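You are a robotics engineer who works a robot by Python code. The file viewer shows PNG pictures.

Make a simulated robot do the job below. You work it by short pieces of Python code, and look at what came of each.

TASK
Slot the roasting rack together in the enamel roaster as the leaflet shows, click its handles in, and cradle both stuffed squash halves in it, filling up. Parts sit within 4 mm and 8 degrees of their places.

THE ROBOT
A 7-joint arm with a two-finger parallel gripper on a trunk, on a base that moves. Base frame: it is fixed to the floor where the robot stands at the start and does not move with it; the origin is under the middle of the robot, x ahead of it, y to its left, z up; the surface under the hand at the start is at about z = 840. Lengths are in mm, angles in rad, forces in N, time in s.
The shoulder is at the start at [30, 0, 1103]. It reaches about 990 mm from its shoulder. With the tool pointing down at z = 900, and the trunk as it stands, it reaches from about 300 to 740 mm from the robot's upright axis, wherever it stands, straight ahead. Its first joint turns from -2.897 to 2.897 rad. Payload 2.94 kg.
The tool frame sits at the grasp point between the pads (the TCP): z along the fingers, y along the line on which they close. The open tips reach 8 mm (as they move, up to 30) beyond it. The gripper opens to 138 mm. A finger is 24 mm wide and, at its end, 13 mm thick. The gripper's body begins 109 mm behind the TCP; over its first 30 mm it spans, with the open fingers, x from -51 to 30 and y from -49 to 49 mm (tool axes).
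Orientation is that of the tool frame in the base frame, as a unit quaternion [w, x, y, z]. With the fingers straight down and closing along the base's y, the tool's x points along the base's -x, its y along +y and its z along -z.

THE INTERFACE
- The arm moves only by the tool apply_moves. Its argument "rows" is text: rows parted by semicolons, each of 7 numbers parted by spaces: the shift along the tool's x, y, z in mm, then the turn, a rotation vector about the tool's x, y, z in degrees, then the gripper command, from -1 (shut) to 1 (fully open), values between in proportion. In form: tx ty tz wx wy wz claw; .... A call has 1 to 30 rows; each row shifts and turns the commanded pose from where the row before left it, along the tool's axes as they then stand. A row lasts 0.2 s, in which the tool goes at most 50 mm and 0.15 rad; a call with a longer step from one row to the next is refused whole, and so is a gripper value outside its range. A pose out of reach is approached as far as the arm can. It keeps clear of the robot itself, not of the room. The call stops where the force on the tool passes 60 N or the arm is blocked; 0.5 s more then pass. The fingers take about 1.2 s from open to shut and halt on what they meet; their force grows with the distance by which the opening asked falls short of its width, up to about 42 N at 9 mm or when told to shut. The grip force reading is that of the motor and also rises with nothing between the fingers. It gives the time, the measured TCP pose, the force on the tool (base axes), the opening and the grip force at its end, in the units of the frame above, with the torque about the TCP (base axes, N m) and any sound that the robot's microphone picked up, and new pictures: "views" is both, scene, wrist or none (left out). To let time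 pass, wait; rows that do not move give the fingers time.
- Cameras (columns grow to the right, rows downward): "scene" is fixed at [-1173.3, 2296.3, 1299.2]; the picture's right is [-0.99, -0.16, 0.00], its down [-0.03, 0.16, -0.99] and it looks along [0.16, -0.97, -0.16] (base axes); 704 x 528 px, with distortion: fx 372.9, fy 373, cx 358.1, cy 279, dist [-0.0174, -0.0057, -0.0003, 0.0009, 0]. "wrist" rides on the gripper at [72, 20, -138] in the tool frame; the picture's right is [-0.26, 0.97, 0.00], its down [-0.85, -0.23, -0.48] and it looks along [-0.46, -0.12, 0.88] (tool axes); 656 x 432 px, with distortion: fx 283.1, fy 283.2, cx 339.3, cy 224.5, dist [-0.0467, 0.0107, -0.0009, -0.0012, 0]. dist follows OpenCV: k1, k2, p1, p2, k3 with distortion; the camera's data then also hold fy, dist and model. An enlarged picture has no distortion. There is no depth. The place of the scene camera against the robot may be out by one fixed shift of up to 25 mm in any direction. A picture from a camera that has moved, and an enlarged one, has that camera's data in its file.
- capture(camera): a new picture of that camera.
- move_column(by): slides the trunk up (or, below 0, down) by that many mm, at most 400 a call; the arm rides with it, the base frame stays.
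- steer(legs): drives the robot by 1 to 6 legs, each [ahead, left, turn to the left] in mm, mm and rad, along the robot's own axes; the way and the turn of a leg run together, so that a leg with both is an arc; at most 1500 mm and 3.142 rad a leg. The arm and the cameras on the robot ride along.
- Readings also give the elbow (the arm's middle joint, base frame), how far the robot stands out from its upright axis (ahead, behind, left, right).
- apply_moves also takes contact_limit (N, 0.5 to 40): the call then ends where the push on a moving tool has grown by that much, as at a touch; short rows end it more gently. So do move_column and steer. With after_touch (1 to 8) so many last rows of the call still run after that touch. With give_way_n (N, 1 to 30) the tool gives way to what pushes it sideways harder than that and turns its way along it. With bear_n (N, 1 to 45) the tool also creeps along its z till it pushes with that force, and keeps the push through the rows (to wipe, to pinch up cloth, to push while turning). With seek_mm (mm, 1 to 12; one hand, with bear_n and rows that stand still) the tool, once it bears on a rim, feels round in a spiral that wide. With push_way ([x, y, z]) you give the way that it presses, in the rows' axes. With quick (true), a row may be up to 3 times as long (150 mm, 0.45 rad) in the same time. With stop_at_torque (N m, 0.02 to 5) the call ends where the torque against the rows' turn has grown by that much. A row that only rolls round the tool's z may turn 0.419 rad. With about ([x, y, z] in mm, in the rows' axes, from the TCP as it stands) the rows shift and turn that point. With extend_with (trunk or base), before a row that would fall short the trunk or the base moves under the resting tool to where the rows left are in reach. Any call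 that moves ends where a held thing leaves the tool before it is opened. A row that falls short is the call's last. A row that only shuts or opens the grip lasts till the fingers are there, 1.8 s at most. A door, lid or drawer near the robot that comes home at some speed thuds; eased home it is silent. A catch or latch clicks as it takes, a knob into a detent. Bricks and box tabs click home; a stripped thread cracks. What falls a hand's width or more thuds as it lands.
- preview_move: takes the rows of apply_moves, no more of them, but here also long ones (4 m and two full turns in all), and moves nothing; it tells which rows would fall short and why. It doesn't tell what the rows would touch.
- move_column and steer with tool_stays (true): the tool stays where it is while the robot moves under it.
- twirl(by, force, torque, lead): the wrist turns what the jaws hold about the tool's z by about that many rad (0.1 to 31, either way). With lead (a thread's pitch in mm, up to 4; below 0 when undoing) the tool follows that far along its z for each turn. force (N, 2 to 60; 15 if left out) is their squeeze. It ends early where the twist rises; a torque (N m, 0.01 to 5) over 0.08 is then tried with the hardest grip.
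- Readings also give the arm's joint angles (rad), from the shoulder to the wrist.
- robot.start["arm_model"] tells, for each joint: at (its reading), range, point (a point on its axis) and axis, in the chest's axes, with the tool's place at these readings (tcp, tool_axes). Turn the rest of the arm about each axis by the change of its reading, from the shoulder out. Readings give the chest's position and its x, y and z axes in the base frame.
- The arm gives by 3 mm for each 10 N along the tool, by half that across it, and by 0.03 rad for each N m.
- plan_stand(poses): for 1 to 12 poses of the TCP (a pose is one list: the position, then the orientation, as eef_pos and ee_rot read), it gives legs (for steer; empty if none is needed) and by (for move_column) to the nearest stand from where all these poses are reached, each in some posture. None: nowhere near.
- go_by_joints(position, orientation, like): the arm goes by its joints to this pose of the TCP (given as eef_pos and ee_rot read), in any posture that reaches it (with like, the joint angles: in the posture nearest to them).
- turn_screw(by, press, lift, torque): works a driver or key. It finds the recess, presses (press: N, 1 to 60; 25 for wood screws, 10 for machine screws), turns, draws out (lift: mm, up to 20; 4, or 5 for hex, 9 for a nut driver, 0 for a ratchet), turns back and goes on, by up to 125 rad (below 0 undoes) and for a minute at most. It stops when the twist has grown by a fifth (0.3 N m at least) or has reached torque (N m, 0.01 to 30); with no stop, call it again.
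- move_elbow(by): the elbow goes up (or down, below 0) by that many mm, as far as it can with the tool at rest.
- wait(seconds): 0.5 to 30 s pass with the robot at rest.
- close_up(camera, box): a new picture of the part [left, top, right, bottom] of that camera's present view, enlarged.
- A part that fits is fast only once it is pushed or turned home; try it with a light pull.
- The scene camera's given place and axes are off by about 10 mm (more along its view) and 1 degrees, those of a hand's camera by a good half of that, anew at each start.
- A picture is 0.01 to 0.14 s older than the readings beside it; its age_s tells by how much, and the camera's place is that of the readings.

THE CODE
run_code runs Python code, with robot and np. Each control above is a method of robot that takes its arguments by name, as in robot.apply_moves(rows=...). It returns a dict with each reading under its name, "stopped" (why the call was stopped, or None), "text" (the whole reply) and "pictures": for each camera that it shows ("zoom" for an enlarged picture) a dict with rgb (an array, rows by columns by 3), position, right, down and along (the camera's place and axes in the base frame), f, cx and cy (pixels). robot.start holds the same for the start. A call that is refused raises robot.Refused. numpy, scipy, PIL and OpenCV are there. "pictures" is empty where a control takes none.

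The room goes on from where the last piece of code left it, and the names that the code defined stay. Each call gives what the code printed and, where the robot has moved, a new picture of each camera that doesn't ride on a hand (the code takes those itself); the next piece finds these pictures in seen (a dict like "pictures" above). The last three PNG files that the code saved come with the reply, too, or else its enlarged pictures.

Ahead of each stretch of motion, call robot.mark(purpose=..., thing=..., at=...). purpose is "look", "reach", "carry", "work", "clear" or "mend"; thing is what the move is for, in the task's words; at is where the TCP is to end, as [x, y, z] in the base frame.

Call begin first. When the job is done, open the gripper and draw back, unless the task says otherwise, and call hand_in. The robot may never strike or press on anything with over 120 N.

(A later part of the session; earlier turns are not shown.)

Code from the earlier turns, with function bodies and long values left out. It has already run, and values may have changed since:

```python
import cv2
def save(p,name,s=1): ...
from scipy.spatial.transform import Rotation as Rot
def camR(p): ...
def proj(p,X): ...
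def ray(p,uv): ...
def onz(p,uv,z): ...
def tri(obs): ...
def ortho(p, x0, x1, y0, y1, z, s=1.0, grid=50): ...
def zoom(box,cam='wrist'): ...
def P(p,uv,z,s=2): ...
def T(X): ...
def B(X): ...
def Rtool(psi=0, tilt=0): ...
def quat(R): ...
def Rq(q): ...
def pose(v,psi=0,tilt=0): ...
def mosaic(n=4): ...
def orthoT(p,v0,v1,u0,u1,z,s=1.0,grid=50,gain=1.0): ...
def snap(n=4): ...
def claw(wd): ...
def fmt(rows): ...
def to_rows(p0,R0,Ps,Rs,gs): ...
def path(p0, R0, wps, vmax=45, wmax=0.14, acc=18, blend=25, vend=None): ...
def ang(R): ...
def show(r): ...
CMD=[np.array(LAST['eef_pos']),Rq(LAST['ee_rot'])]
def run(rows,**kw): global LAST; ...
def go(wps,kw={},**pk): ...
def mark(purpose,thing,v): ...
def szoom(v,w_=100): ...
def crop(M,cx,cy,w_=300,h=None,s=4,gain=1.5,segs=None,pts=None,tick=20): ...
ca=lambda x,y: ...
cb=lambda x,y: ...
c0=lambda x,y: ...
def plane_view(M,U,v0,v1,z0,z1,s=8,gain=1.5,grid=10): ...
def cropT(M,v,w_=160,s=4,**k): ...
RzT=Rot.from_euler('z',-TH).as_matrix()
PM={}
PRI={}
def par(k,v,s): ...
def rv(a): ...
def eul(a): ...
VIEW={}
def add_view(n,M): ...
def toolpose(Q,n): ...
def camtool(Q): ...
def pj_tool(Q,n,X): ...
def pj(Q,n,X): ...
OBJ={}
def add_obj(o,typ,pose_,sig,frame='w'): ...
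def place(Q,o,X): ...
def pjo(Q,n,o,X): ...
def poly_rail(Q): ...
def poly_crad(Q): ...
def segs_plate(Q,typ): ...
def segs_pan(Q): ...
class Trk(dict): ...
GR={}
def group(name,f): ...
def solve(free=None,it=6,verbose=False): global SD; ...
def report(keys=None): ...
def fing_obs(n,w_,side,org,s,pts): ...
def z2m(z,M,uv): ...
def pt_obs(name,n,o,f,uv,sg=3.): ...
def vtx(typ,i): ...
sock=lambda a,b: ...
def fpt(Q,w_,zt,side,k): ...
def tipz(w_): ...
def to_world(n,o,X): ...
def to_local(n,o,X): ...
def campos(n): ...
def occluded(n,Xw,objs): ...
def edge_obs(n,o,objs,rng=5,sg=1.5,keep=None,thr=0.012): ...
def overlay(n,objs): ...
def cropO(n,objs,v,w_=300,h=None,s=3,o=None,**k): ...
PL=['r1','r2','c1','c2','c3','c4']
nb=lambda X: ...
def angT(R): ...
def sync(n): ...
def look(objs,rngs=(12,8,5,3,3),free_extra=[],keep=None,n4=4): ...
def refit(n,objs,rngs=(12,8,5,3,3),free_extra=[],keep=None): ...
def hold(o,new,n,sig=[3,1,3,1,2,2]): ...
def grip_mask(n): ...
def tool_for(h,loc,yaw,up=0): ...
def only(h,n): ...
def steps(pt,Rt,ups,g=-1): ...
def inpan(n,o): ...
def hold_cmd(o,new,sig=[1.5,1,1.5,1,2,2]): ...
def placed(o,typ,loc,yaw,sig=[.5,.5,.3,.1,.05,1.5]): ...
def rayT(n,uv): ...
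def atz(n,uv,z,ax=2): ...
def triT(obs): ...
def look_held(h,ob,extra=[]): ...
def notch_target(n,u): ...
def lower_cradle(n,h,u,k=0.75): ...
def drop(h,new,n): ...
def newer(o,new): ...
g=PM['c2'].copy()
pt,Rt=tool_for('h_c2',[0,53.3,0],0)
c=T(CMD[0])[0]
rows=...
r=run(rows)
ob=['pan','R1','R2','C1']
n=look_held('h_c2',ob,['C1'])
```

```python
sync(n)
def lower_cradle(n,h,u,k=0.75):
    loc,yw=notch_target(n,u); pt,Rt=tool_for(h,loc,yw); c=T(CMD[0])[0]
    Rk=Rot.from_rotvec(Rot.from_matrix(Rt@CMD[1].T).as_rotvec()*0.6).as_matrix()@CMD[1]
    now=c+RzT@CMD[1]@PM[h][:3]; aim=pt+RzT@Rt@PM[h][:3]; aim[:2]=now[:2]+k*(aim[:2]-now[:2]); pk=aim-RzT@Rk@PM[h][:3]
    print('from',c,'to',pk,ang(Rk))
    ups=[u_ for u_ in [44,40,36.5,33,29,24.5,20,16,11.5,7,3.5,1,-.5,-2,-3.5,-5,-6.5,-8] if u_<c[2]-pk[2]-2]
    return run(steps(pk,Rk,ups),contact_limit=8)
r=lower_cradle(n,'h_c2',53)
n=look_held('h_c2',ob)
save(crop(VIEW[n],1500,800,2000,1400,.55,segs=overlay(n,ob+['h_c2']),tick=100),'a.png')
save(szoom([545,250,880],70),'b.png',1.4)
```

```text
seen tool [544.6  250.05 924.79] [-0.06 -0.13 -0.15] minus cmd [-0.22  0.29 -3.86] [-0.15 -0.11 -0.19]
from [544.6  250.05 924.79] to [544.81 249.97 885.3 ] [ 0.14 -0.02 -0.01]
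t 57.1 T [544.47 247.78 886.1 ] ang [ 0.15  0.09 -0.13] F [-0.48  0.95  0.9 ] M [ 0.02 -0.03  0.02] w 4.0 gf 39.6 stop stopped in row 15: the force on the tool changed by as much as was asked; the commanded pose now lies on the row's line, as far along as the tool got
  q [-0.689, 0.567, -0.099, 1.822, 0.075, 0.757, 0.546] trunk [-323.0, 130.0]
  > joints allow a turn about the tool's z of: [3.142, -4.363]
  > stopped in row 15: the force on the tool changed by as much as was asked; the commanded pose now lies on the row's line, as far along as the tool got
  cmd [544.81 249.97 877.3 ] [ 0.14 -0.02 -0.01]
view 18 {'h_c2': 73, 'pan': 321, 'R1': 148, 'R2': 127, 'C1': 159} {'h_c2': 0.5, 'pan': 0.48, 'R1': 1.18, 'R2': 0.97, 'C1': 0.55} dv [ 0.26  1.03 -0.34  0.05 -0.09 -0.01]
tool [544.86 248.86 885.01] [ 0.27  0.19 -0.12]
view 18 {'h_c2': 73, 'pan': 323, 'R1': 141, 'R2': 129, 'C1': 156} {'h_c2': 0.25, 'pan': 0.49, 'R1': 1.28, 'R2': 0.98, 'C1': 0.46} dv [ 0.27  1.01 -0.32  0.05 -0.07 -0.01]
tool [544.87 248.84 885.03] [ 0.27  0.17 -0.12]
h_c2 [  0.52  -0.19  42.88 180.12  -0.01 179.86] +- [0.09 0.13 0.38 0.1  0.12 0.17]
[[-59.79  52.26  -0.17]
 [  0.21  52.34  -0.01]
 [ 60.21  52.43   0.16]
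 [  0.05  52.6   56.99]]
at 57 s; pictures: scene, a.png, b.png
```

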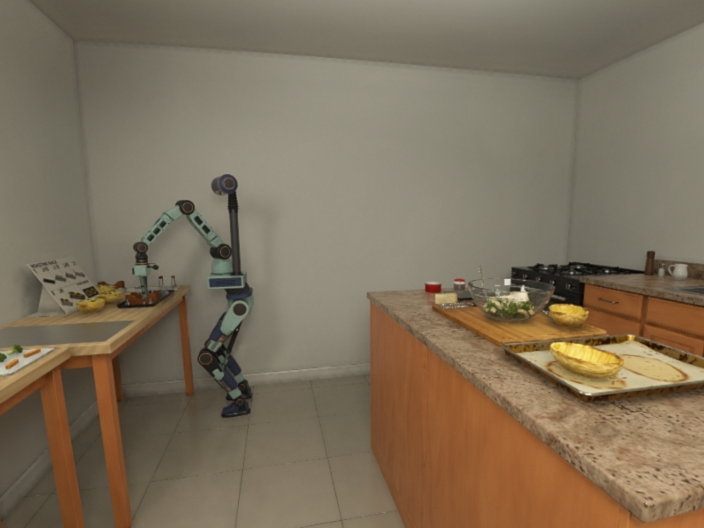

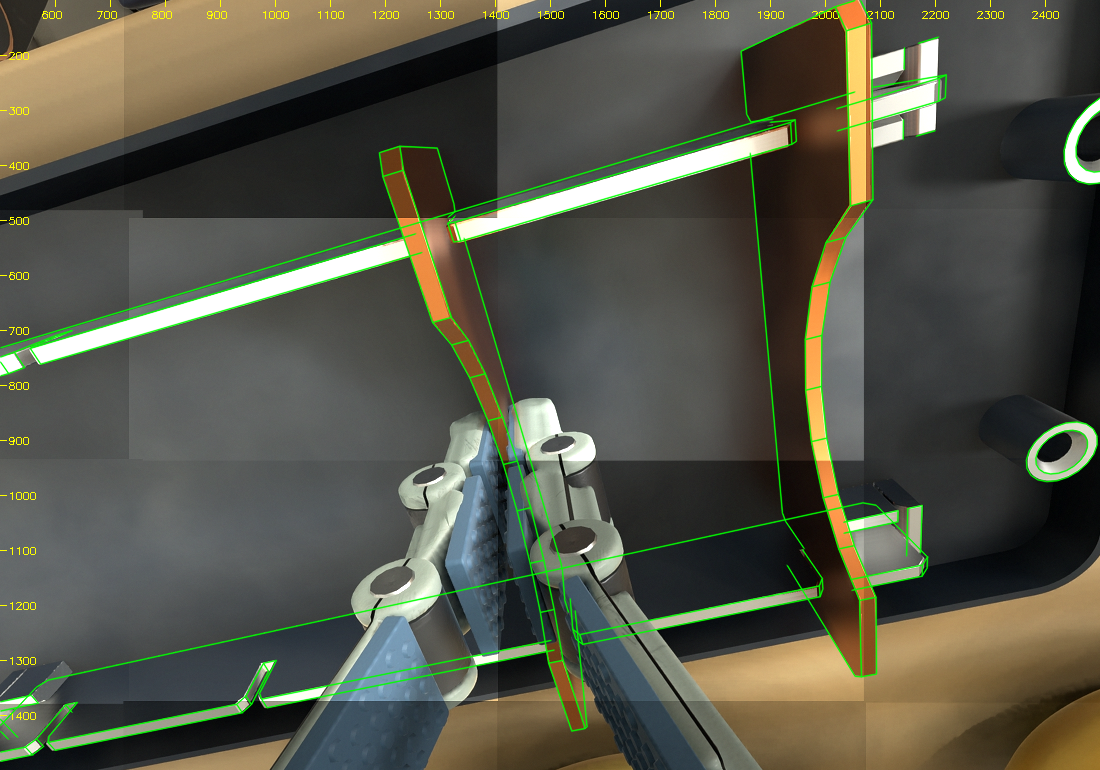

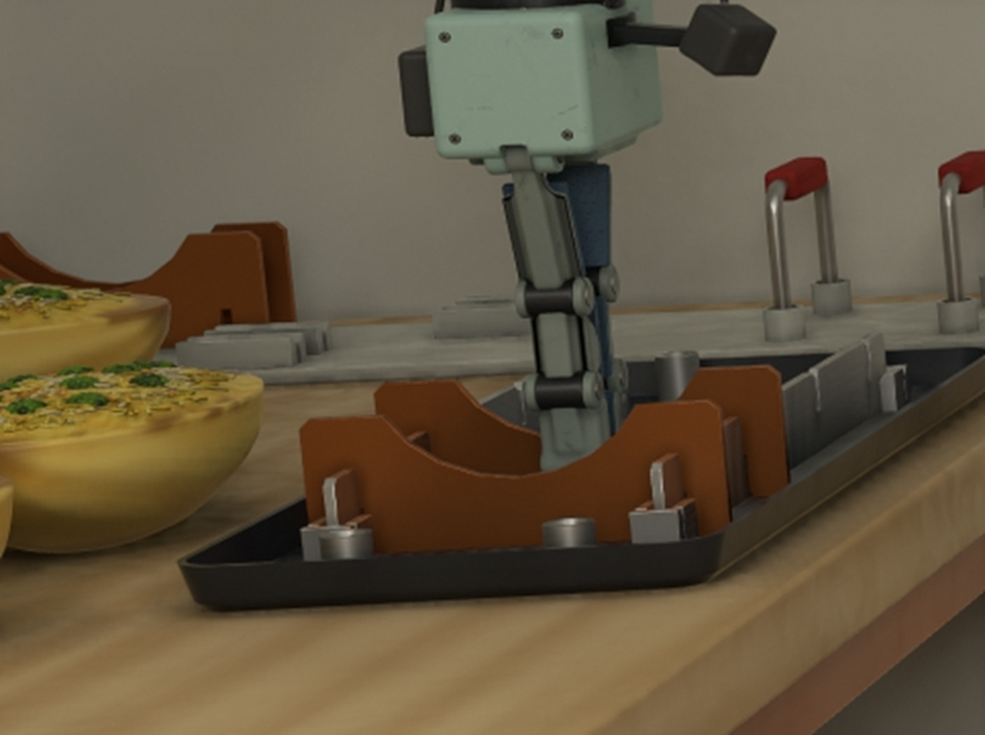

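```python
RL=['R1','R2']
def renew_rails(n,tag,others):
    global RL
    new=['R1'+tag,'R2'+tag]
    for a,b in zip(RL,new): newer(a,b); GR.pop(f'e{n}_{a}',None)
    RL=new; refit(n,others+RL,(9,6,4,3),RL)
    for o in RL: print(o,inpan(n,o)[:3].round(1).tolist())
def notch_target(n,u):
    a=[to_local(n,'pan',place(PM,o,np.array([u,0,30.])))[0] for o in RL]; m=(a[0]+a[1])/2; d=a[1]-a[0]
    return np.array([m[0],m[1],0]),np.degrees(np.arctan2(d[1],d[0]))
renew_rails(n,'b',['h_c2','pan','C1'])
sync(n); drop('h_c2','C2',n)
c=T(CMD[0])[0]; g=PM['c3'].copy(); gp=np.array([g[0]-42.4,g[1]+.8,g[2]+46.5]); Rg=Rtool(g[3],15)
rows=path(CMD[0],CMD[1],[(c+[0,0,50],CMD[1],13),([570,205,965],Rtool(0,1),13),([835,-175,975],Rtool(0,14),13),(gp+[-5,0,68],Rg,13),(gp+[-3,0,48],Rg,13)],acc=14,vend=10,blend=20,vmax=48)
pv=robot.preview_move(rows=fmt(rows))['text']; print(len(rows),pv); assert 'every' in pv
mark('clear','second cradle plate of the roasting rack',c+[0,0,50])
r=run([[0,0,0,0,0,0,claw(13)]])
mark('reach','third cradle plate of the roasting rack',gp)
r=run(rows)
n=look(PL[4:]); sync(n); print(gp)
save(crop(VIEW[n],1300,900,1400,1400,.7,segs=overlay(n,PL[4:]),tick=100),'a.png')
save(szoom([800,-206,930],100),'b.png',1.4)
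```

```text
view 18 {'h_c2': 73, 'pan': 326, 'C1': 164, 'R1b': 181, 'R2b': 166} {'h_c2': 0.25, 'pan': 0.49, 'C1': 0.52, 'R1b': 0.28, 'R2b': 0.51} dv [ 0.31  0.99 -0.28  0.04  0.03 -0.01]
tool [544.91 248.82 885.07] [ 0.27  0.07 -0.13]
R1b [[-59.4, -160.3, 0.1], [-59.6, -0.3, -0.0], [-59.7, 159.7, -0.1]]
R2b [[61.1, -160.2, 0.1], [60.7, -0.2, 0.0], [60.4, 159.8, -0.0]]
seen tool [544.91 248.82 885.07] [ 0.27  0.07 -0.13] minus cmd [ 0.1  -1.15  7.76] [ 0.13  0.09 -0.12]
17 every row is in reach
t 57.7 T [544.47 247.78 886.1 ] ang [ 0.15  0.09 -0.13] F [0.48 0.13 0.5 ] M [-0.04 -0.    0.03] w 12.8 gf 0.1 stop None
  q [-0.689, 0.567, -0.099, 1.822, 0.075, 0.757, 0.545] trunk [-323.0, 130.0]
  > mean force: [0.08, -0.14, 0.56]
  > joints allow a turn about the tool's z of: [3.142, -4.363]
  cmd [544.91 248.82 885.07] [ 0.27  0.07 -0.13]
t 61.6 T [ 862.11 -205.19  941.6 ] ang [-0.04 15.15  0.22] F [ 0.72 -0.08 -1.  ] M [-0.02  0.02 -0.01] w 12.8 gf 0.1 stop None
  q [0.216, 1.014, -0.122, 0.829, 0.202, 1.054, -0.349] trunk [-323.0, 130.0]
  > joints allow a turn about the tool's z of: [3.491, -2.967]
  cmd [ 863.81 -205.49  940.58] [ 0.09 15.    0.  ]
view 19 {'c3': 89, 'c4': 119} {'c3': 0.47, 'c4': 0.27} dv [ 0.19 -0.15 -0.54 -0.09  0.02  0.09]
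tool [ 862.29 -205.82  941.53] [ 0.12 15.07  0.05]
seen tool [ 862.29 -205.82  941.53] [ 0.12 15.07  0.05] minus cmd [-1.52 -0.32  0.95] [0.03 0.07 0.05]
[ 866.81 -205.49  892.58]
at 62 s; pictures: scene, a.png, b.png
```

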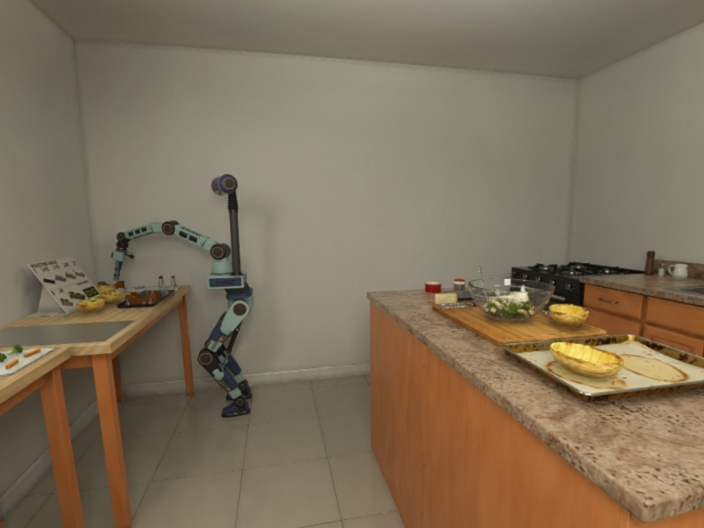

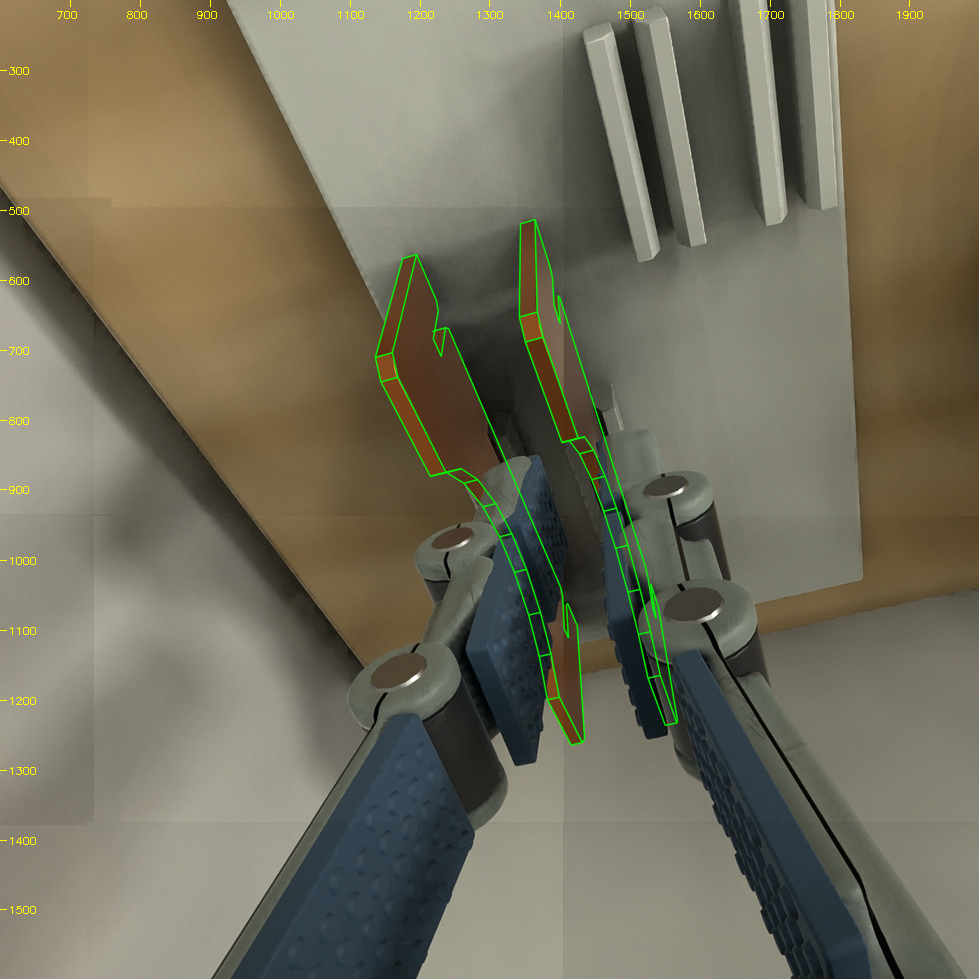

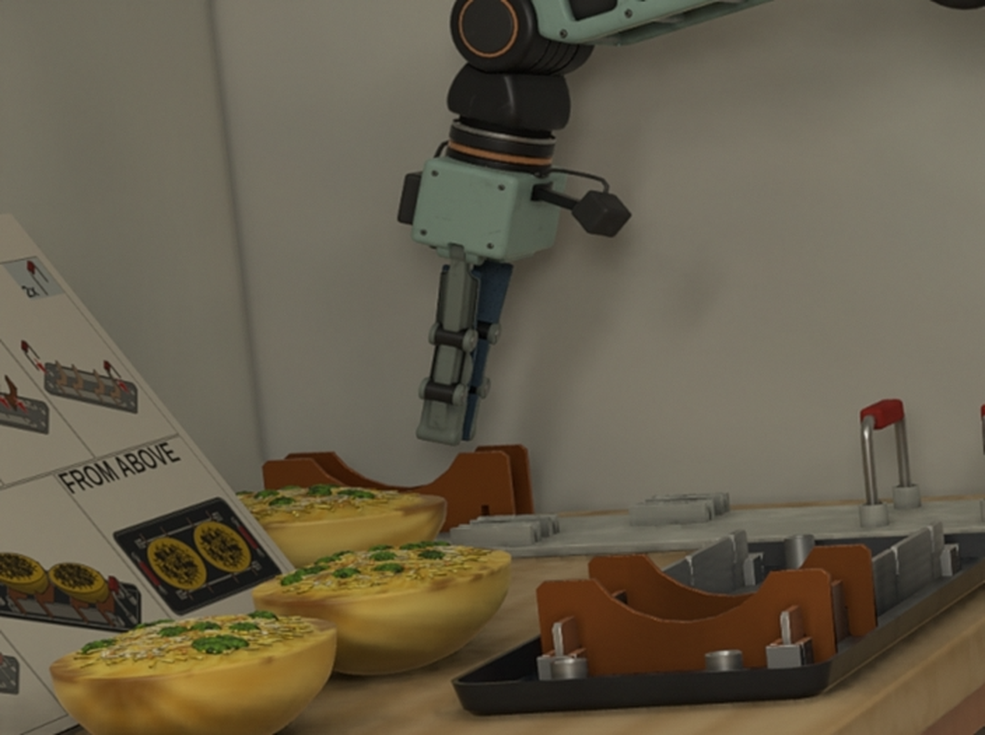

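```python
def line(pts,R,g): return to_rows(CMD[0],CMD[1],[B(p)[0] for p in pts],[R]*len(pts),[g]*len(pts))
r=run(line([gp+[-3.5,.4,40],gp+[-2,.4,28],gp+[-1,.3,16],gp+[0,.1,7],gp+[0,-.1,2],gp+[0,-.4,0]],Rg,claw(13))+[[0,0,0,0,0,0,-1]])
n=look(PL[5:]); sync(n); hold_cmd('c3','h_c3',[1,1,.7,1,1,2]); ob=['h_c3']+PL[5:]
refit(n,ob,(10,8,5,3,3),['h_c3']); report(['h_c3']); print(PRI['h_c3'][0])
save(crop(VIEW[n],1300,1000,1400,1400,.7,segs=overlay(n,ob),tick=100),'a.png')
```

```text
t 63.7 T [ 868.66 -205.79  892.  ] ang [-0.04 15.15  0.22] F [-0.09  0.58  0.4 ] M [ 0.01  0.05 -0.05] w 4.0 gf 40.2 stop None
  q [0.22, 1.084, -0.113, 0.84, 0.206, 0.974, -0.356] trunk [-323.0, 130.0]
  > joints allow a turn about the tool's z of: [3.665, -2.967]
  cmd [ 866.81 -205.89  892.58] [ 0.09 15.   -0.  ]
view 20 {'c4': 90} {'c4': 0.47} dv [-0.89 -0.7  -0.78 -0.06  0.04  0.06]
tool [ 866.86 -206.5   891.67] [ 0.11 15.09  0.07]
seen tool [ 866.86 -206.5   891.67] [ 0.11 15.09  0.07] minus cmd [ 0.04 -0.61 -0.91] [0.02 0.09 0.07]
view 20 {'h_c3': 40, 'c4': 90} {'h_c3': 0.23, 'c4': 0.4} dv [-0.89 -0.7  -0.78 -0.06  0.04  0.06]
tool [ 866.86 -206.5   891.67] [ 0.11 15.09  0.07]
h_c3 [ -28.93   -0.21   55.11 -179.88  -15.02  180.39] +- [0.34 0.33 0.67 0.32 0.23 0.14]
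[ -29.03   -0.15   55.04 -179.96  -15.08  179.65]
at 64 s; pictures: scene, a.png
```

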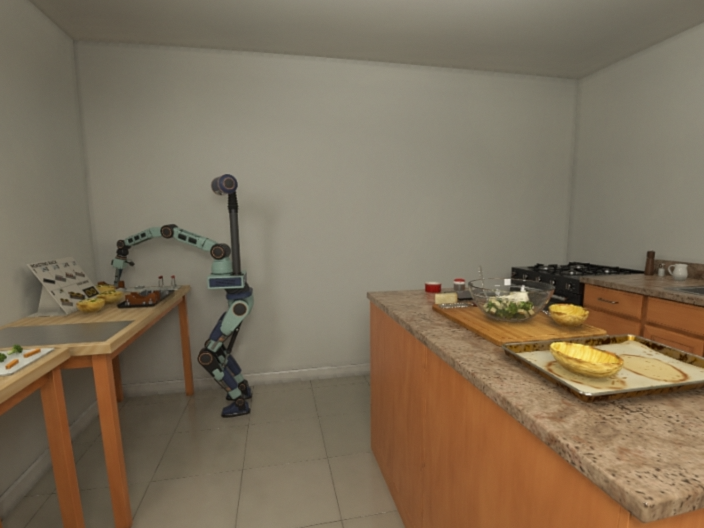

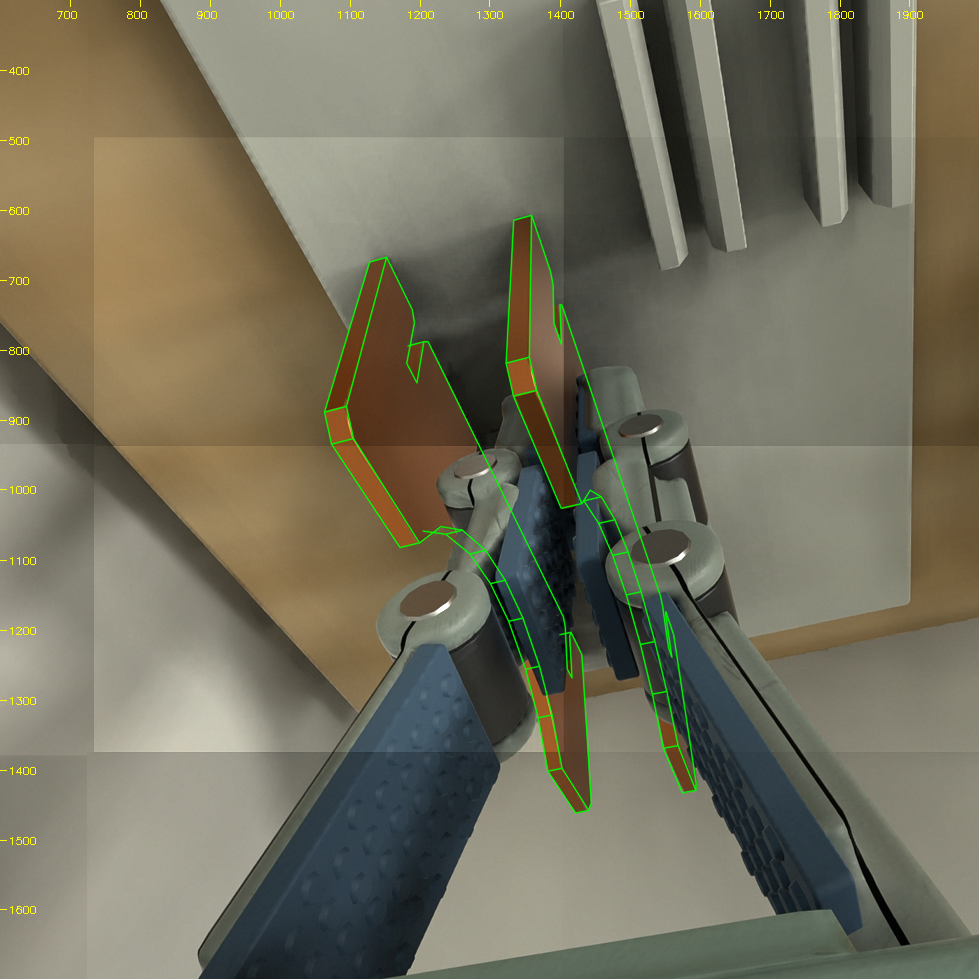

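```python
def grip_mask(n):
    M=VIEW[n]; m=np.zeros(M['rgb'].shape[:2],np.uint8); w_=M['grip']; zt=tipz(w_)
    for sd in (-1,1):
        def bx(xs,ys,zs): return [(x,sd*y,z) for x in xs for y in ys for z in zs]
        for pts in (bx((-12.7,12.7),(w_/2-.5,w_/2+14),(zt+.5,))+bx((-13,13),(w_/2,w_/2+20),(zt-30,)),bx((-13,13),(w_/2+.5,w_/2+23),(zt-30,))+bx((-13,13),(w_/2+2,w_/2+25),(zt-80,)),bx((-12.5,12.5),(w_/2+4,w_/2+24),(zt-80,))+bx((-12.5,12.5),(22,42),(-105,))):
            cv2.fillConvexPoly(m,cv2.convexHull(np.clip(pj_tool(PM,n,np.array(pts)),-9000,9000).astype(np.int32)),1)
    k=M['f']/1132.4
    cv2.fillPoly(m,[(k*np.array([(560,1880),(700,1755),(1800,1590),(2360,1580),(2700,1880)])).astype(np.int32)],1)
    m[cv2.dilate((M['rgb'].max(2)==0).astype(np.uint8),np.ones((15,15),np.uint8))>0]=1
    return m
pt,Rt=tool_for('h_c3',[0.3,-53.1,0],0); print(pt,ang(Rt))
c=T(CMD[0])[0]
mark('carry','third cradle plate of the roasting rack',pt)
rows=path(CMD[0],CMD[1],[(c+[0,0,45],CMD[1],0),([825,-165,974],Rt,0),(pt+[25,-28,86],Rt,0),(pt+[0,0,68],Rt,0),(pt+[0,0,45],Rt,0)],acc=12,vend=9,vmax=45,blend=20)
pv=robot.preview_move(rows=fmt(rows))['text']; print(len(rows),pv); assert 'every' in pv
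r=run(rows)
ob=['pan','C1','C2']+RL
n=look_held('h_c3',ob,['C2']); print(inpan(n,'C2')); print(notch_target(n,-53))
save(crop(VIEW[n],1500,900,2200,1400,.6,segs=overlay(n,ob+['h_c3']),tick=100),'a.png')
```

```text
[502.47 143.52 887.88] [ 0.3  15.01 -0.43]
18 every row is in reach
t 67.7 T [502.92 145.5  933.8 ] ang [ 0.17 15.12 -0.51] F [-0.34 -0.3  -0.2 ] M [ 0.02  0.06 -0.02] w 4.0 gf 39.8 stop None
  q [-0.691, 0.171, -0.148, 2.313, -0.269, 0.452, 0.775] trunk [-323.0, 130.0]
  > joints allow a turn about the tool's z of: [3.491, -4.014]
  cmd [502.47 143.52 932.88] [ 0.3  15.01 -0.43]
view 21 {'h_c3': 40, 'pan': 290, 'C1': 167, 'C2': 174, 'R1b': 182, 'R2b': 90} {'h_c3': 0.62, 'pan': 0.27, 'C1': 0.52, 'C2': 0.49, 'R1b': 0.49, 'R2b': 0.52} dv [ 0.5  -0.18  0.28 -0.06  0.03 -0.02]
tool [502.66 145.21 934.4 ] [ 0.19 15.06 -0.48]
view 21 {'h_c3': 40, 'pan': 290, 'C1': 167, 'C2': 173, 'R1b': 182, 'R2b': 90} {'h_c3': 0.26, 'pan': 0.25, 'C1': 0.5, 'C2': 0.26, 'R1b': 0.5, 'R2b': 0.51} dv [ 0.53 -0.22  0.29 -0.05  0.05 -0.01]
tool [502.69 145.18 934.4 ] [ 0.19 15.05 -0.47]
h_c3 [ -28.91   -0.63   55.1  -179.55  -15.02  180.  ] +- [0.35 0.37 0.67 0.35 0.23 0.14]
C2 [544.63 248.79 842.14   0.13  -0.04   0.06] +- [0.19 0.13 0.19 0.05 0.08 0.1 ]
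[[-59.47 -51.53  46.53]
 [  0.53 -51.99  46.56]
 [ 60.53 -52.44  46.59]
 [  0.51 -51.65 103.56]]
[[-59.64  52.51  -0.04]
 [  0.36  52.58  -0.  ]
 [ 60.36  52.64   0.04]
 [  0.32  52.51  57.  ]]
(array([  0.3 , -53.22,   0.  ]), np.float64(0.016897486424893273))
at 68 s; pictures: scene, a.png
```

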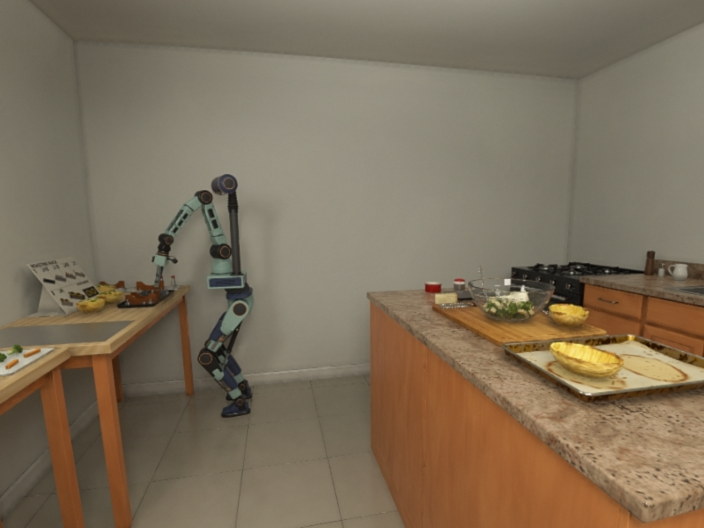

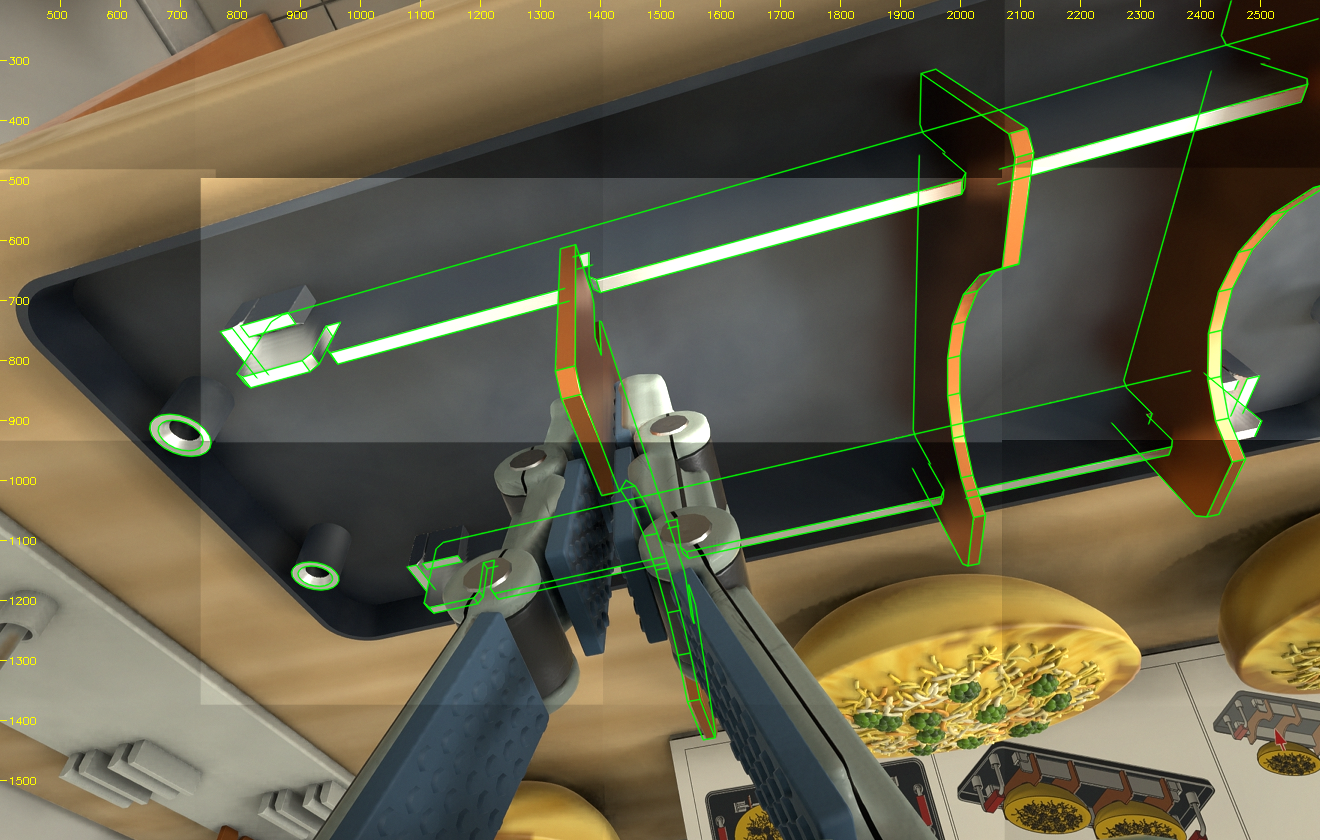

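```python
_gm=grip_mask
def grip_mask(n):
    m=_gm(n)
    if VIEW[n]['grip']<6: cv2.fillPoly(m,[np.array([(1480,1335),(1560,1335),(1680,1560),(1560,1590)],np.int32)],0)
    return m
VIEW[n].pop('mask'); refit(n,['h_c3']+ob,(9,6,4,3,3),['h_c3']); report(['h_c3']); print(inpan(n,'h_c3'))
assert abs(PM['h_c3'][3]+180)<.7
sync(n)
r=lower_cradle(n,'h_c3',-53,k=0.6)
n=look_held('h_c3',ob)
save(crop(VIEW[n],1500,900,2200,1400,.5,segs=overlay(n,ob+['h_c3']),tick=100),'a.png')
save(szoom([545,200,880],70),'b.png',1.4)
```

```text
view 21 {'h_c3': 63, 'pan': 290, 'C1': 167, 'C2': 173, 'R1b': 182, 'R2b': 90} {'h_c3': 0.48, 'pan': 0.25, 'C1': 0.5, 'C2': 0.25, 'R1b': 0.5, 'R2b': 0.51} dv [ 0.53 -0.22  0.29 -0.05  0.05 -0.01]
tool [502.69 145.18 934.4 ] [ 0.19 15.05 -0.47]
h_c3 [ -28.97   -0.33   55.16 -179.85  -14.99  179.99] +- [0.32 0.13 0.42 0.05 0.15 0.13]
[[-59.39 -51.53  46.47]
 [  0.61 -51.69  46.52]
 [ 60.61 -51.84  46.57]
 [  0.56 -51.27 103.52]]
seen tool [502.69 145.18 934.4 ] [ 0.19 15.05 -0.47] minus cmd [0.22 1.66 1.53] [-0.11  0.03 -0.04]
from [502.69 145.18 934.4 ] to [502.54 143.98 887.91] [ 0.22 15.01 -0.21]
t 71.3 T [503.49 143.43 887.4 ] ang [ 0.17 15.12 -0.51] F [0.35 0.07 0.1 ] M [0.01 0.04 0.  ] w 4.0 gf 39.8 stop stopped in row 16: the force on the tool changed by as much as was asked; the commanded pose now lies on the row's line, as far along as the tool got
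  q [-0.709, 0.29, -0.176, 2.344, -0.311, 0.3, 0.831] trunk [-324.0, 130.0]
  > joints allow a turn about the tool's z of: [3.491, -4.712]
  > stopped in row 16: the force on the tool changed by as much as was asked; the commanded pose now lies on the row's line, as far along as the tool got
  cmd [502.54 143.98 879.91] [ 0.22 15.01 -0.21]
view 22 {'h_c3': 57, 'pan': 187, 'C1': 101, 'C2': 164, 'R1b': 148, 'R2b': 78} {'h_c3': 0.75, 'pan': 0.24, 'C1': 0.5, 'C2': 0.48, 'R1b': 0.52, 'R2b': 0.54} dv [-0.41 -0.34 -0.34  0.02 -0.03 -0.02]
tool [503.09 143.2  887.6 ] [ 0.18 15.09 -0.44]
view 22 {'h_c3': 56, 'pan': 187, 'C1': 101, 'C2': 164, 'R1b': 148, 'R2b': 78} {'h_c3': 0.29, 'pan': 0.25, 'C1': 0.5, 'C2': 0.5, 'R1b': 0.5, 'R2b': 0.5} dv [-0.41 -0.34 -0.34  0.02 -0.03 -0.02]
tool [503.09 143.19 887.59] [ 0.18 15.09 -0.44]
h_c3 [ -29.05   -0.3    55.02 -179.9   -14.95  179.97] +- [0.43 0.15 0.51 0.06 0.18 0.14]
[[-58.93 -53.51  -0.26]
 [  1.07 -53.61  -0.11]
 [ 61.07 -53.71   0.04]
 [  0.93 -53.18  56.89]]
at 71 s; pictures: scene, a.png, b.png
```

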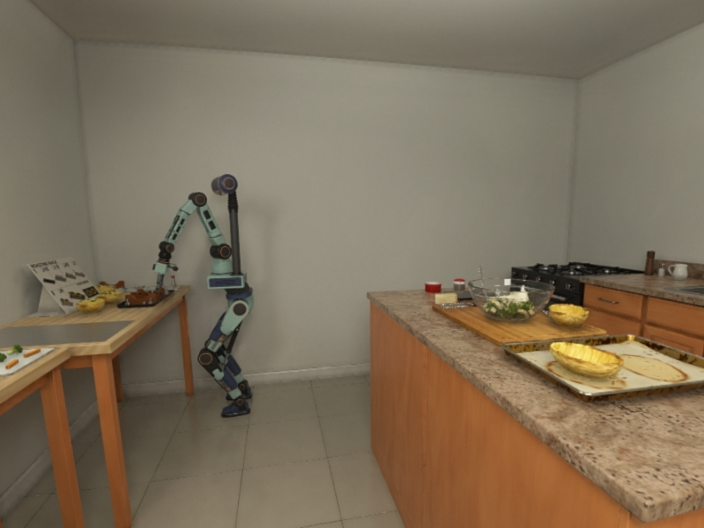

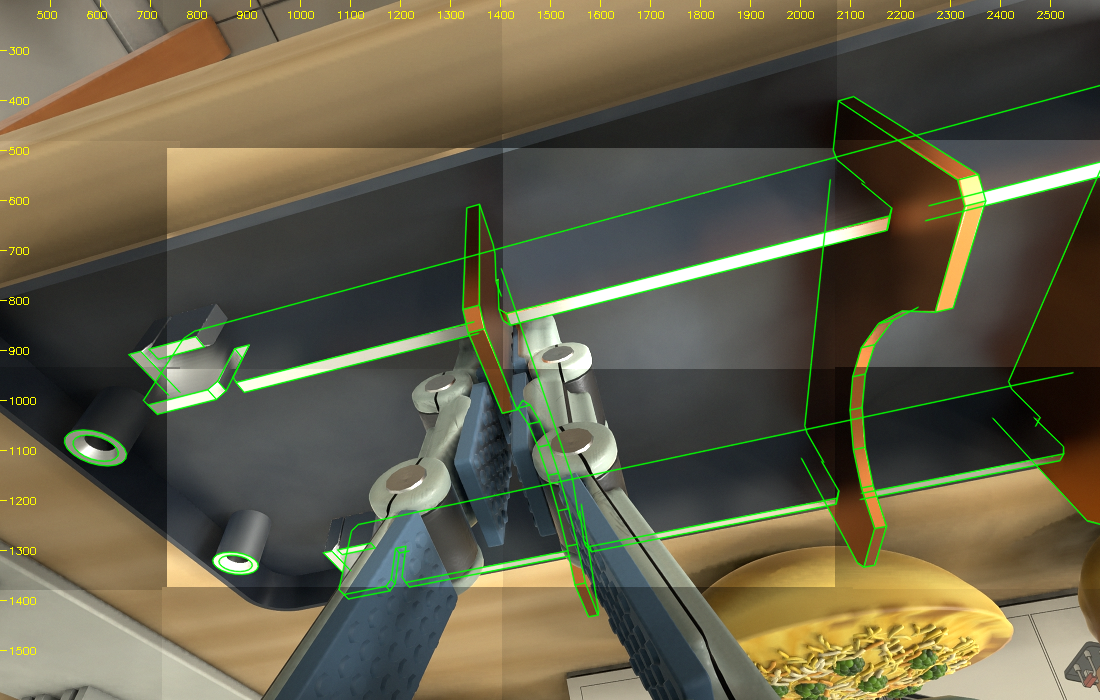

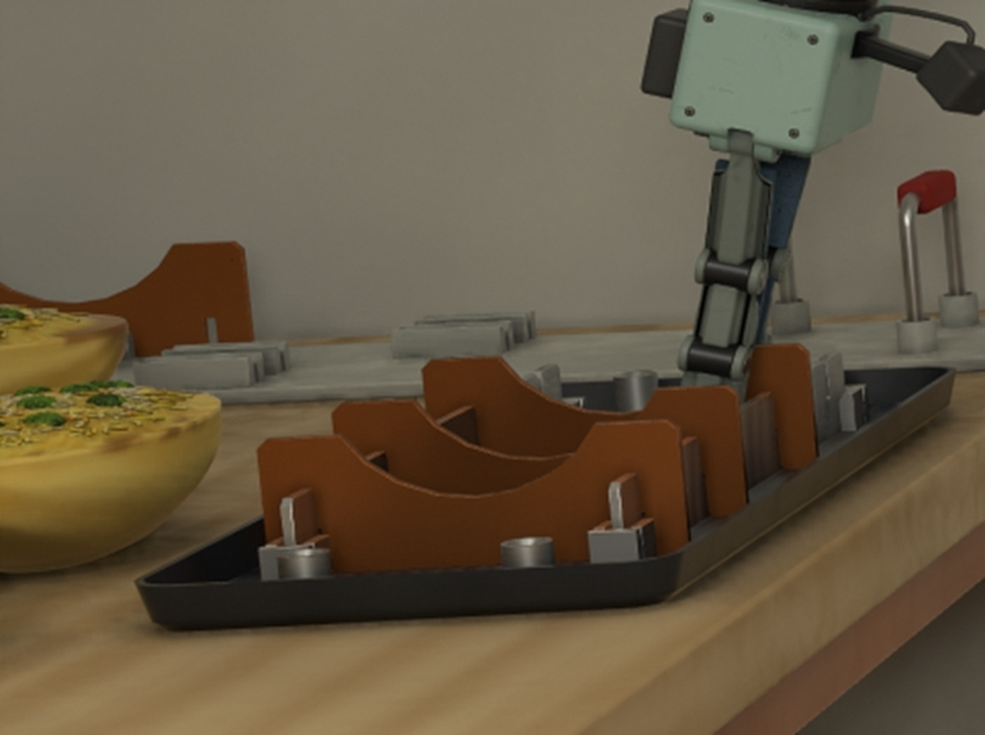

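```python
sync(n); drop('h_c3','C3',n)
c=T(CMD[0])[0]; g=PM['c4'].copy(); gp=np.array([g[0]-40.4,g[1]+.3,g[2]+47.5]); Rg=Rtool(g[3],15)
rows=path(CMD[0],CMD[1],[(c+[0,0,60],CMD[1],16),([530,110,976],Rg,16),([840,-210,978],Rg,16),(gp+[-5,0,68],Rg,16),(gp+[-3,0,49],Rg,16)],acc=14,vend=10,blend=18,vmax=48)
pv=robot.preview_move(rows=fmt(rows))['text']; print(len(rows),pv); assert 'every' in pv
print(robot.preview_move(rows=fmt(line([[504,63,930],[504,63,880]],Rg,0)))['text'])
mark('clear','third cradle plate of the roasting rack',c+[0,0,60])
r=run([[0,0,0,0,0,0,claw(16)]])
mark('reach','fourth cradle plate of the roasting rack',gp)
r=run(rows)
n=look(PL[5:]); sync(n); print(gp); c=T(CMD[0])[0]
assert r['stopped'] is None and abs(c[1]-gp[1])<3 and abs(PM['v'+n][:3]).max()<2.5
r=run(line([gp+[-3,0,40],gp+[-2,0,28],gp+[-1,0,16],gp+[0,0,7],gp+[0,0,2],gp],Rg,claw(16))+[[0,0,0,0,0,0,-1]])
n=look(['c4']); sync(n); GR.pop(f'e{n}_c4'); hold_cmd('c4','h_c4',[1,1,.7,1,1,2]); ob=['h_c4']
refit(n,ob,(10,8,5,3,3),['h_c4']); report(['h_c4']); print(PRI['h_c4'][0])
save(crop(VIEW[n],1300,1000,1400,1400,.7,segs=overlay(n,ob),tick=100),'a.png')
```

```text
seen tool [503.09 143.19 887.59] [ 0.18 15.09 -0.44] minus cmd [ 0.55 -0.79  7.68] [-0.04  0.08 -0.23]
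17 every row is in reach
every row is in reach
t 71.8 T [504.22 143.89 889.2 ] ang [ 0.17 15.12 -0.51] F [ 0.93 -0.37  0.  ] M [-0.02 -0.03 -0.02] w 15.6 gf 0.1 stop None
  q [-0.71, 0.291, -0.176, 2.342, -0.311, 0.302, 0.833] trunk [-324.0, 130.0]
  > mean force: [0.05, -0.27, 0.35]
  > joints allow a turn about the tool's z of: [3.491, -4.712]
  cmd [503.09 143.19 887.59] [ 0.18 15.09 -0.44]
t 75.7 T [ 867.21 -238.75  941.4 ] ang [ 0.04 14.72  0.41] F [ 0.06  0.41 -0.1 ] M [0.02 0.   0.02] w 15.6 gf 0.2 stop None
  q [0.267, 1.094, -0.134, 0.677, 0.225, 1.136, -0.387] trunk [-324.0, 130.0]
  > joints allow a turn about the tool's z of: [3.491, -2.793]
  cmd [ 865.85 -239.02  942.58] [ 0.05 15.    0.  ]
view 23 {'c4': 99} {'c4': 0.49} dv [-0.46  0.06  0.06 -0.08 -0.    0.01]
tool [ 866.48 -239.05  941.21] [ 0.11 14.74  0.25]
seen tool [ 866.48 -239.05  941.21] [ 0.11 14.74  0.25] minus cmd [ 0.64 -0.03 -1.37] [ 0.05 -0.26  0.25]
[ 868.85 -239.02  893.58]
t 77.7 T [ 871.04 -238.89  892.1 ] ang [-0.04 15.48  0.16] F [ 0.32 -0.02  0.3 ] M [ 0.   -0.02 -0.03] w 4.0 gf 40.3 stop None
  q [0.267, 1.134, -0.124, 0.737, 0.229, 1.028, -0.4] trunk [-324.0, 130.0]
  > joints allow a turn about the tool's z of: [3.665, -2.793]
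  cmd [ 868.85 -239.02  893.58] [ 0.05 15.   -0.  ]
view 24 {'c4': 66} {'c4': 0.29} dv [-0.74 -0.42  0.19 -0.07  0.03  0.16]
tool [ 869.84 -239.16  892.34] [ 0.16 15.38  0.1 ]
seen tool [ 869.84 -239.16  892.34] [ 0.16 15.38  0.1 ] minus cmd [ 1.   -0.14 -1.24] [0.11 0.38 0.1 ]
view 24 {'h_c4': 66} {'h_c4': 0.24} dv [0. 0. 0. 0. 0. 0.]
tool [ 870.58 -238.74  892.15] [-0.02 15.42  0.18]
h_c4 [ -25.8    -0.36   55.22 -179.85  -15.35  179.61] +- [0.3  0.12 0.39 0.05 0.13 0.11]
[ -25.72   -0.15   55.05 -179.86  -15.38  179.53]
at 78 s; pictures: scene, a.png
```

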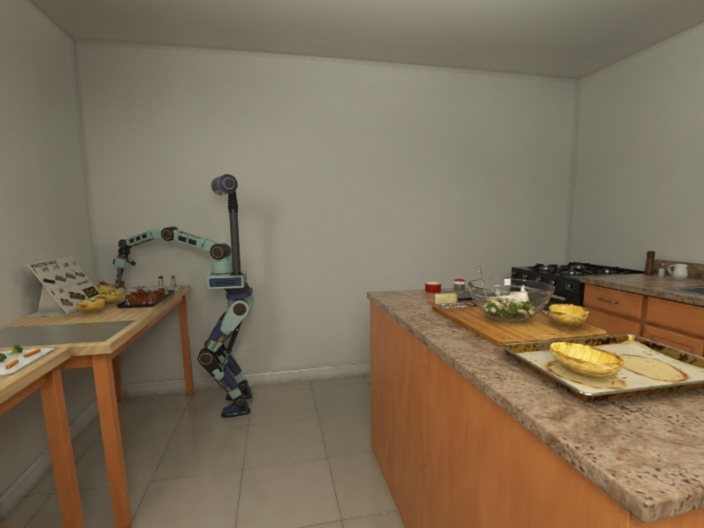

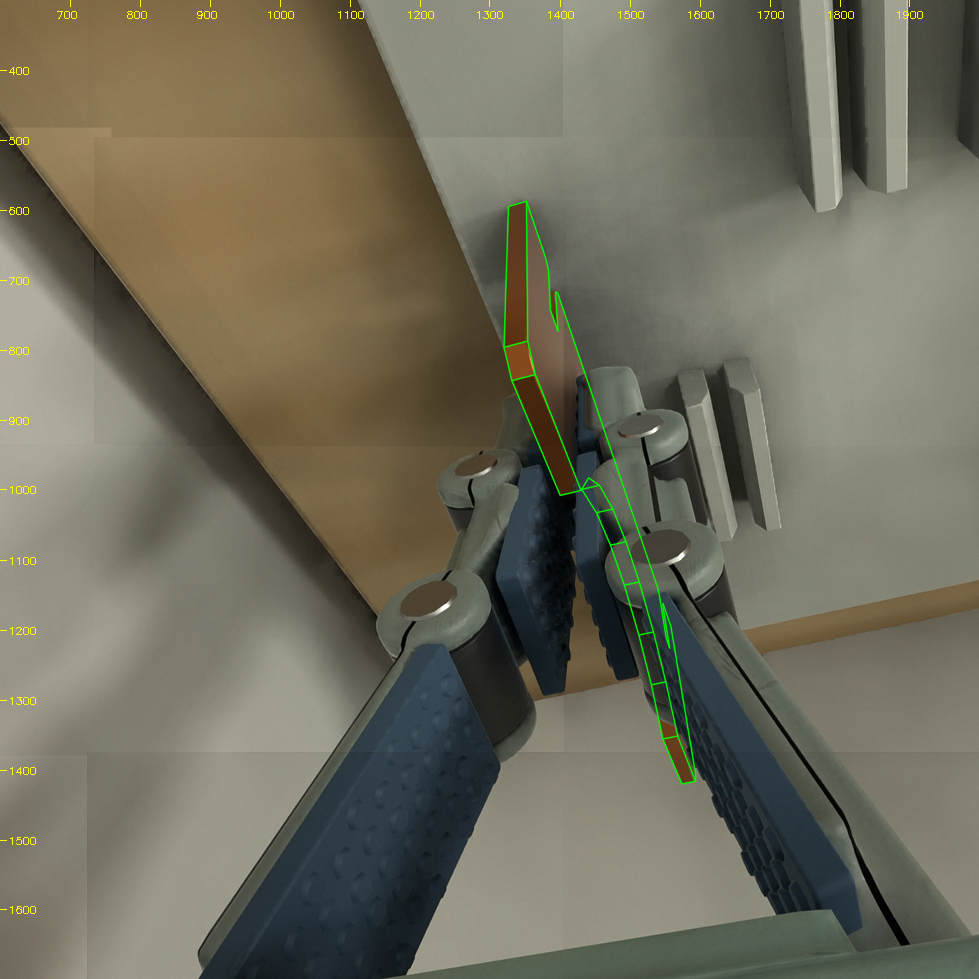

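```python
pt,Rt=tool_for('h_c4',[0.3,-133.3,0],0); print(pt,ang(Rt))
c=T(CMD[0])[0]
mark('carry','fourth cradle plate of the roasting rack',pt)
rows=path(CMD[0],CMD[1],[(c+[0,0,42],CMD[1],0),([825,-200,970],Rt,0),(pt+[28,-22,84],Rt,0),(pt+[0,0,68],Rt,0),(pt+[0,0,45],Rt,0)],acc=12,vend=9,vmax=45,blend=20)
pv=robot.preview_move(rows=fmt(rows))['text']; print(len(rows),pv); assert 'every' in pv
r=run(rows)
ob=['pan','C1','C2','C3']+RL
n=look_held('h_c4',ob,['C3']); renew_rails(n,'c',['h_c4','pan','C1','C2','C3']); ob=['pan','C1','C2','C3']+RL
print(inpan(n,'C3')); print(inpan(n,'h_c4')); print(notch_target(n,-133))
save(crop(VIEW[n],1300,900,2400,1400,.55,segs=overlay(n,ob+['h_c4']),tick=100),'a.png')
```

```text
[505.29  62.84 888.57] [ 0.11 15.35  0.36]
17 every row is in reach
t 81.5 T [506.58  64.31 933.9 ] ang [-0.05 15.03  0.25] F [ 0.17  0.15 -0.9 ] M [-0.    0.04 -0.02] w 4.0 gf 40.1 stop None
  q [-0.398, 0.099, -0.091, 2.41, -0.171, 0.387, 0.459] trunk [-324.0, 130.0]
  > joints allow a turn about the tool's z of: [3.84, -4.363]
  cmd [505.29  62.84 933.57] [ 0.11 15.35  0.36]
view 25 {'h_c4': 69, 'pan': 108, 'C1': 12, 'C2': 166, 'C3': 169, 'R1b': 122, 'R2b': 96} {'h_c4': 0.5, 'pan': 0.25, 'C1': 0.92, 'C2': 0.52, 'C3': 0.53, 'R1b': 0.31, 'R2b': 0.51} dv [-0.45  0.34 -0.3   0.05  0.04  0.03]
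tool [505.63  64.61 933.45] [ 0.01 14.91  0.31]
view 25 {'h_c4': 69, 'pan': 108, 'C1': 12, 'C2': 166, 'C3': 174, 'R1b': 122, 'R2b': 96} {'h_c4': 0.26, 'pan': 0.25, 'C1': 0.77, 'C2': 0.5, 'C3': 0.26, 'R1b': 0.49, 'R2b': 0.74} dv [-0.5   0.49 -0.19 -0.01  0.05  0.  ]
tool [505.58  64.77 933.56] [-0.   14.91  0.25]
h_c4 [ -25.76   -0.45   55.22 -179.78  -15.37  179.52] +- [0.3  0.12 0.37 0.05 0.13 0.11]
C3 [545.46 143.03 842.07  -0.09  -0.13  -0.02] +- [0.2  0.11 0.2  0.05 0.09 0.1 ]
[[ -59.81 -131.42   45.17]
 [   0.19 -131.65   44.68]
 [  60.19 -131.88   44.19]
 [   0.65 -131.48  101.67]]
view 25 {'h_c4': 69, 'pan': 108, 'C1': 12, 'C2': 166, 'C3': 174, 'R1c': 119, 'R2c': 96} {'h_c4': 0.5, 'pan': 0.25, 'C1': 0.5, 'C2': 0.5, 'C3': 0.28, 'R1c': 0.44, 'R2c': 0.5} dv [-0.53  0.48 -0.18 -0.    0.01 -0.01]
tool [505.55  64.75 933.57] [-0.01 14.94  0.26]
R1c [[-59.3, -160.4, 0.1], [-59.4, -0.4, -0.0], [-59.5, 159.6, -0.1]]
R2c [[61.5, -160.2, 0.1], [61.2, -0.2, 0.0], [61.0, 159.8, -0.0]]
[[-58.94 -53.02  -0.21]
 [  1.06 -53.19  -0.08]
 [ 61.06 -53.36   0.06]
 [  0.94 -53.17  56.92]]
[[ -59.81 -131.43   45.17]
 [   0.19 -131.67   44.72]
 [  60.19 -131.91   44.26]
 [   0.62 -131.5   101.71]]
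(array([   0.52, -133.24,    0.  ]), np.float64(0.08466485933801145))
at 82 s; pictures: scene, a.png
```

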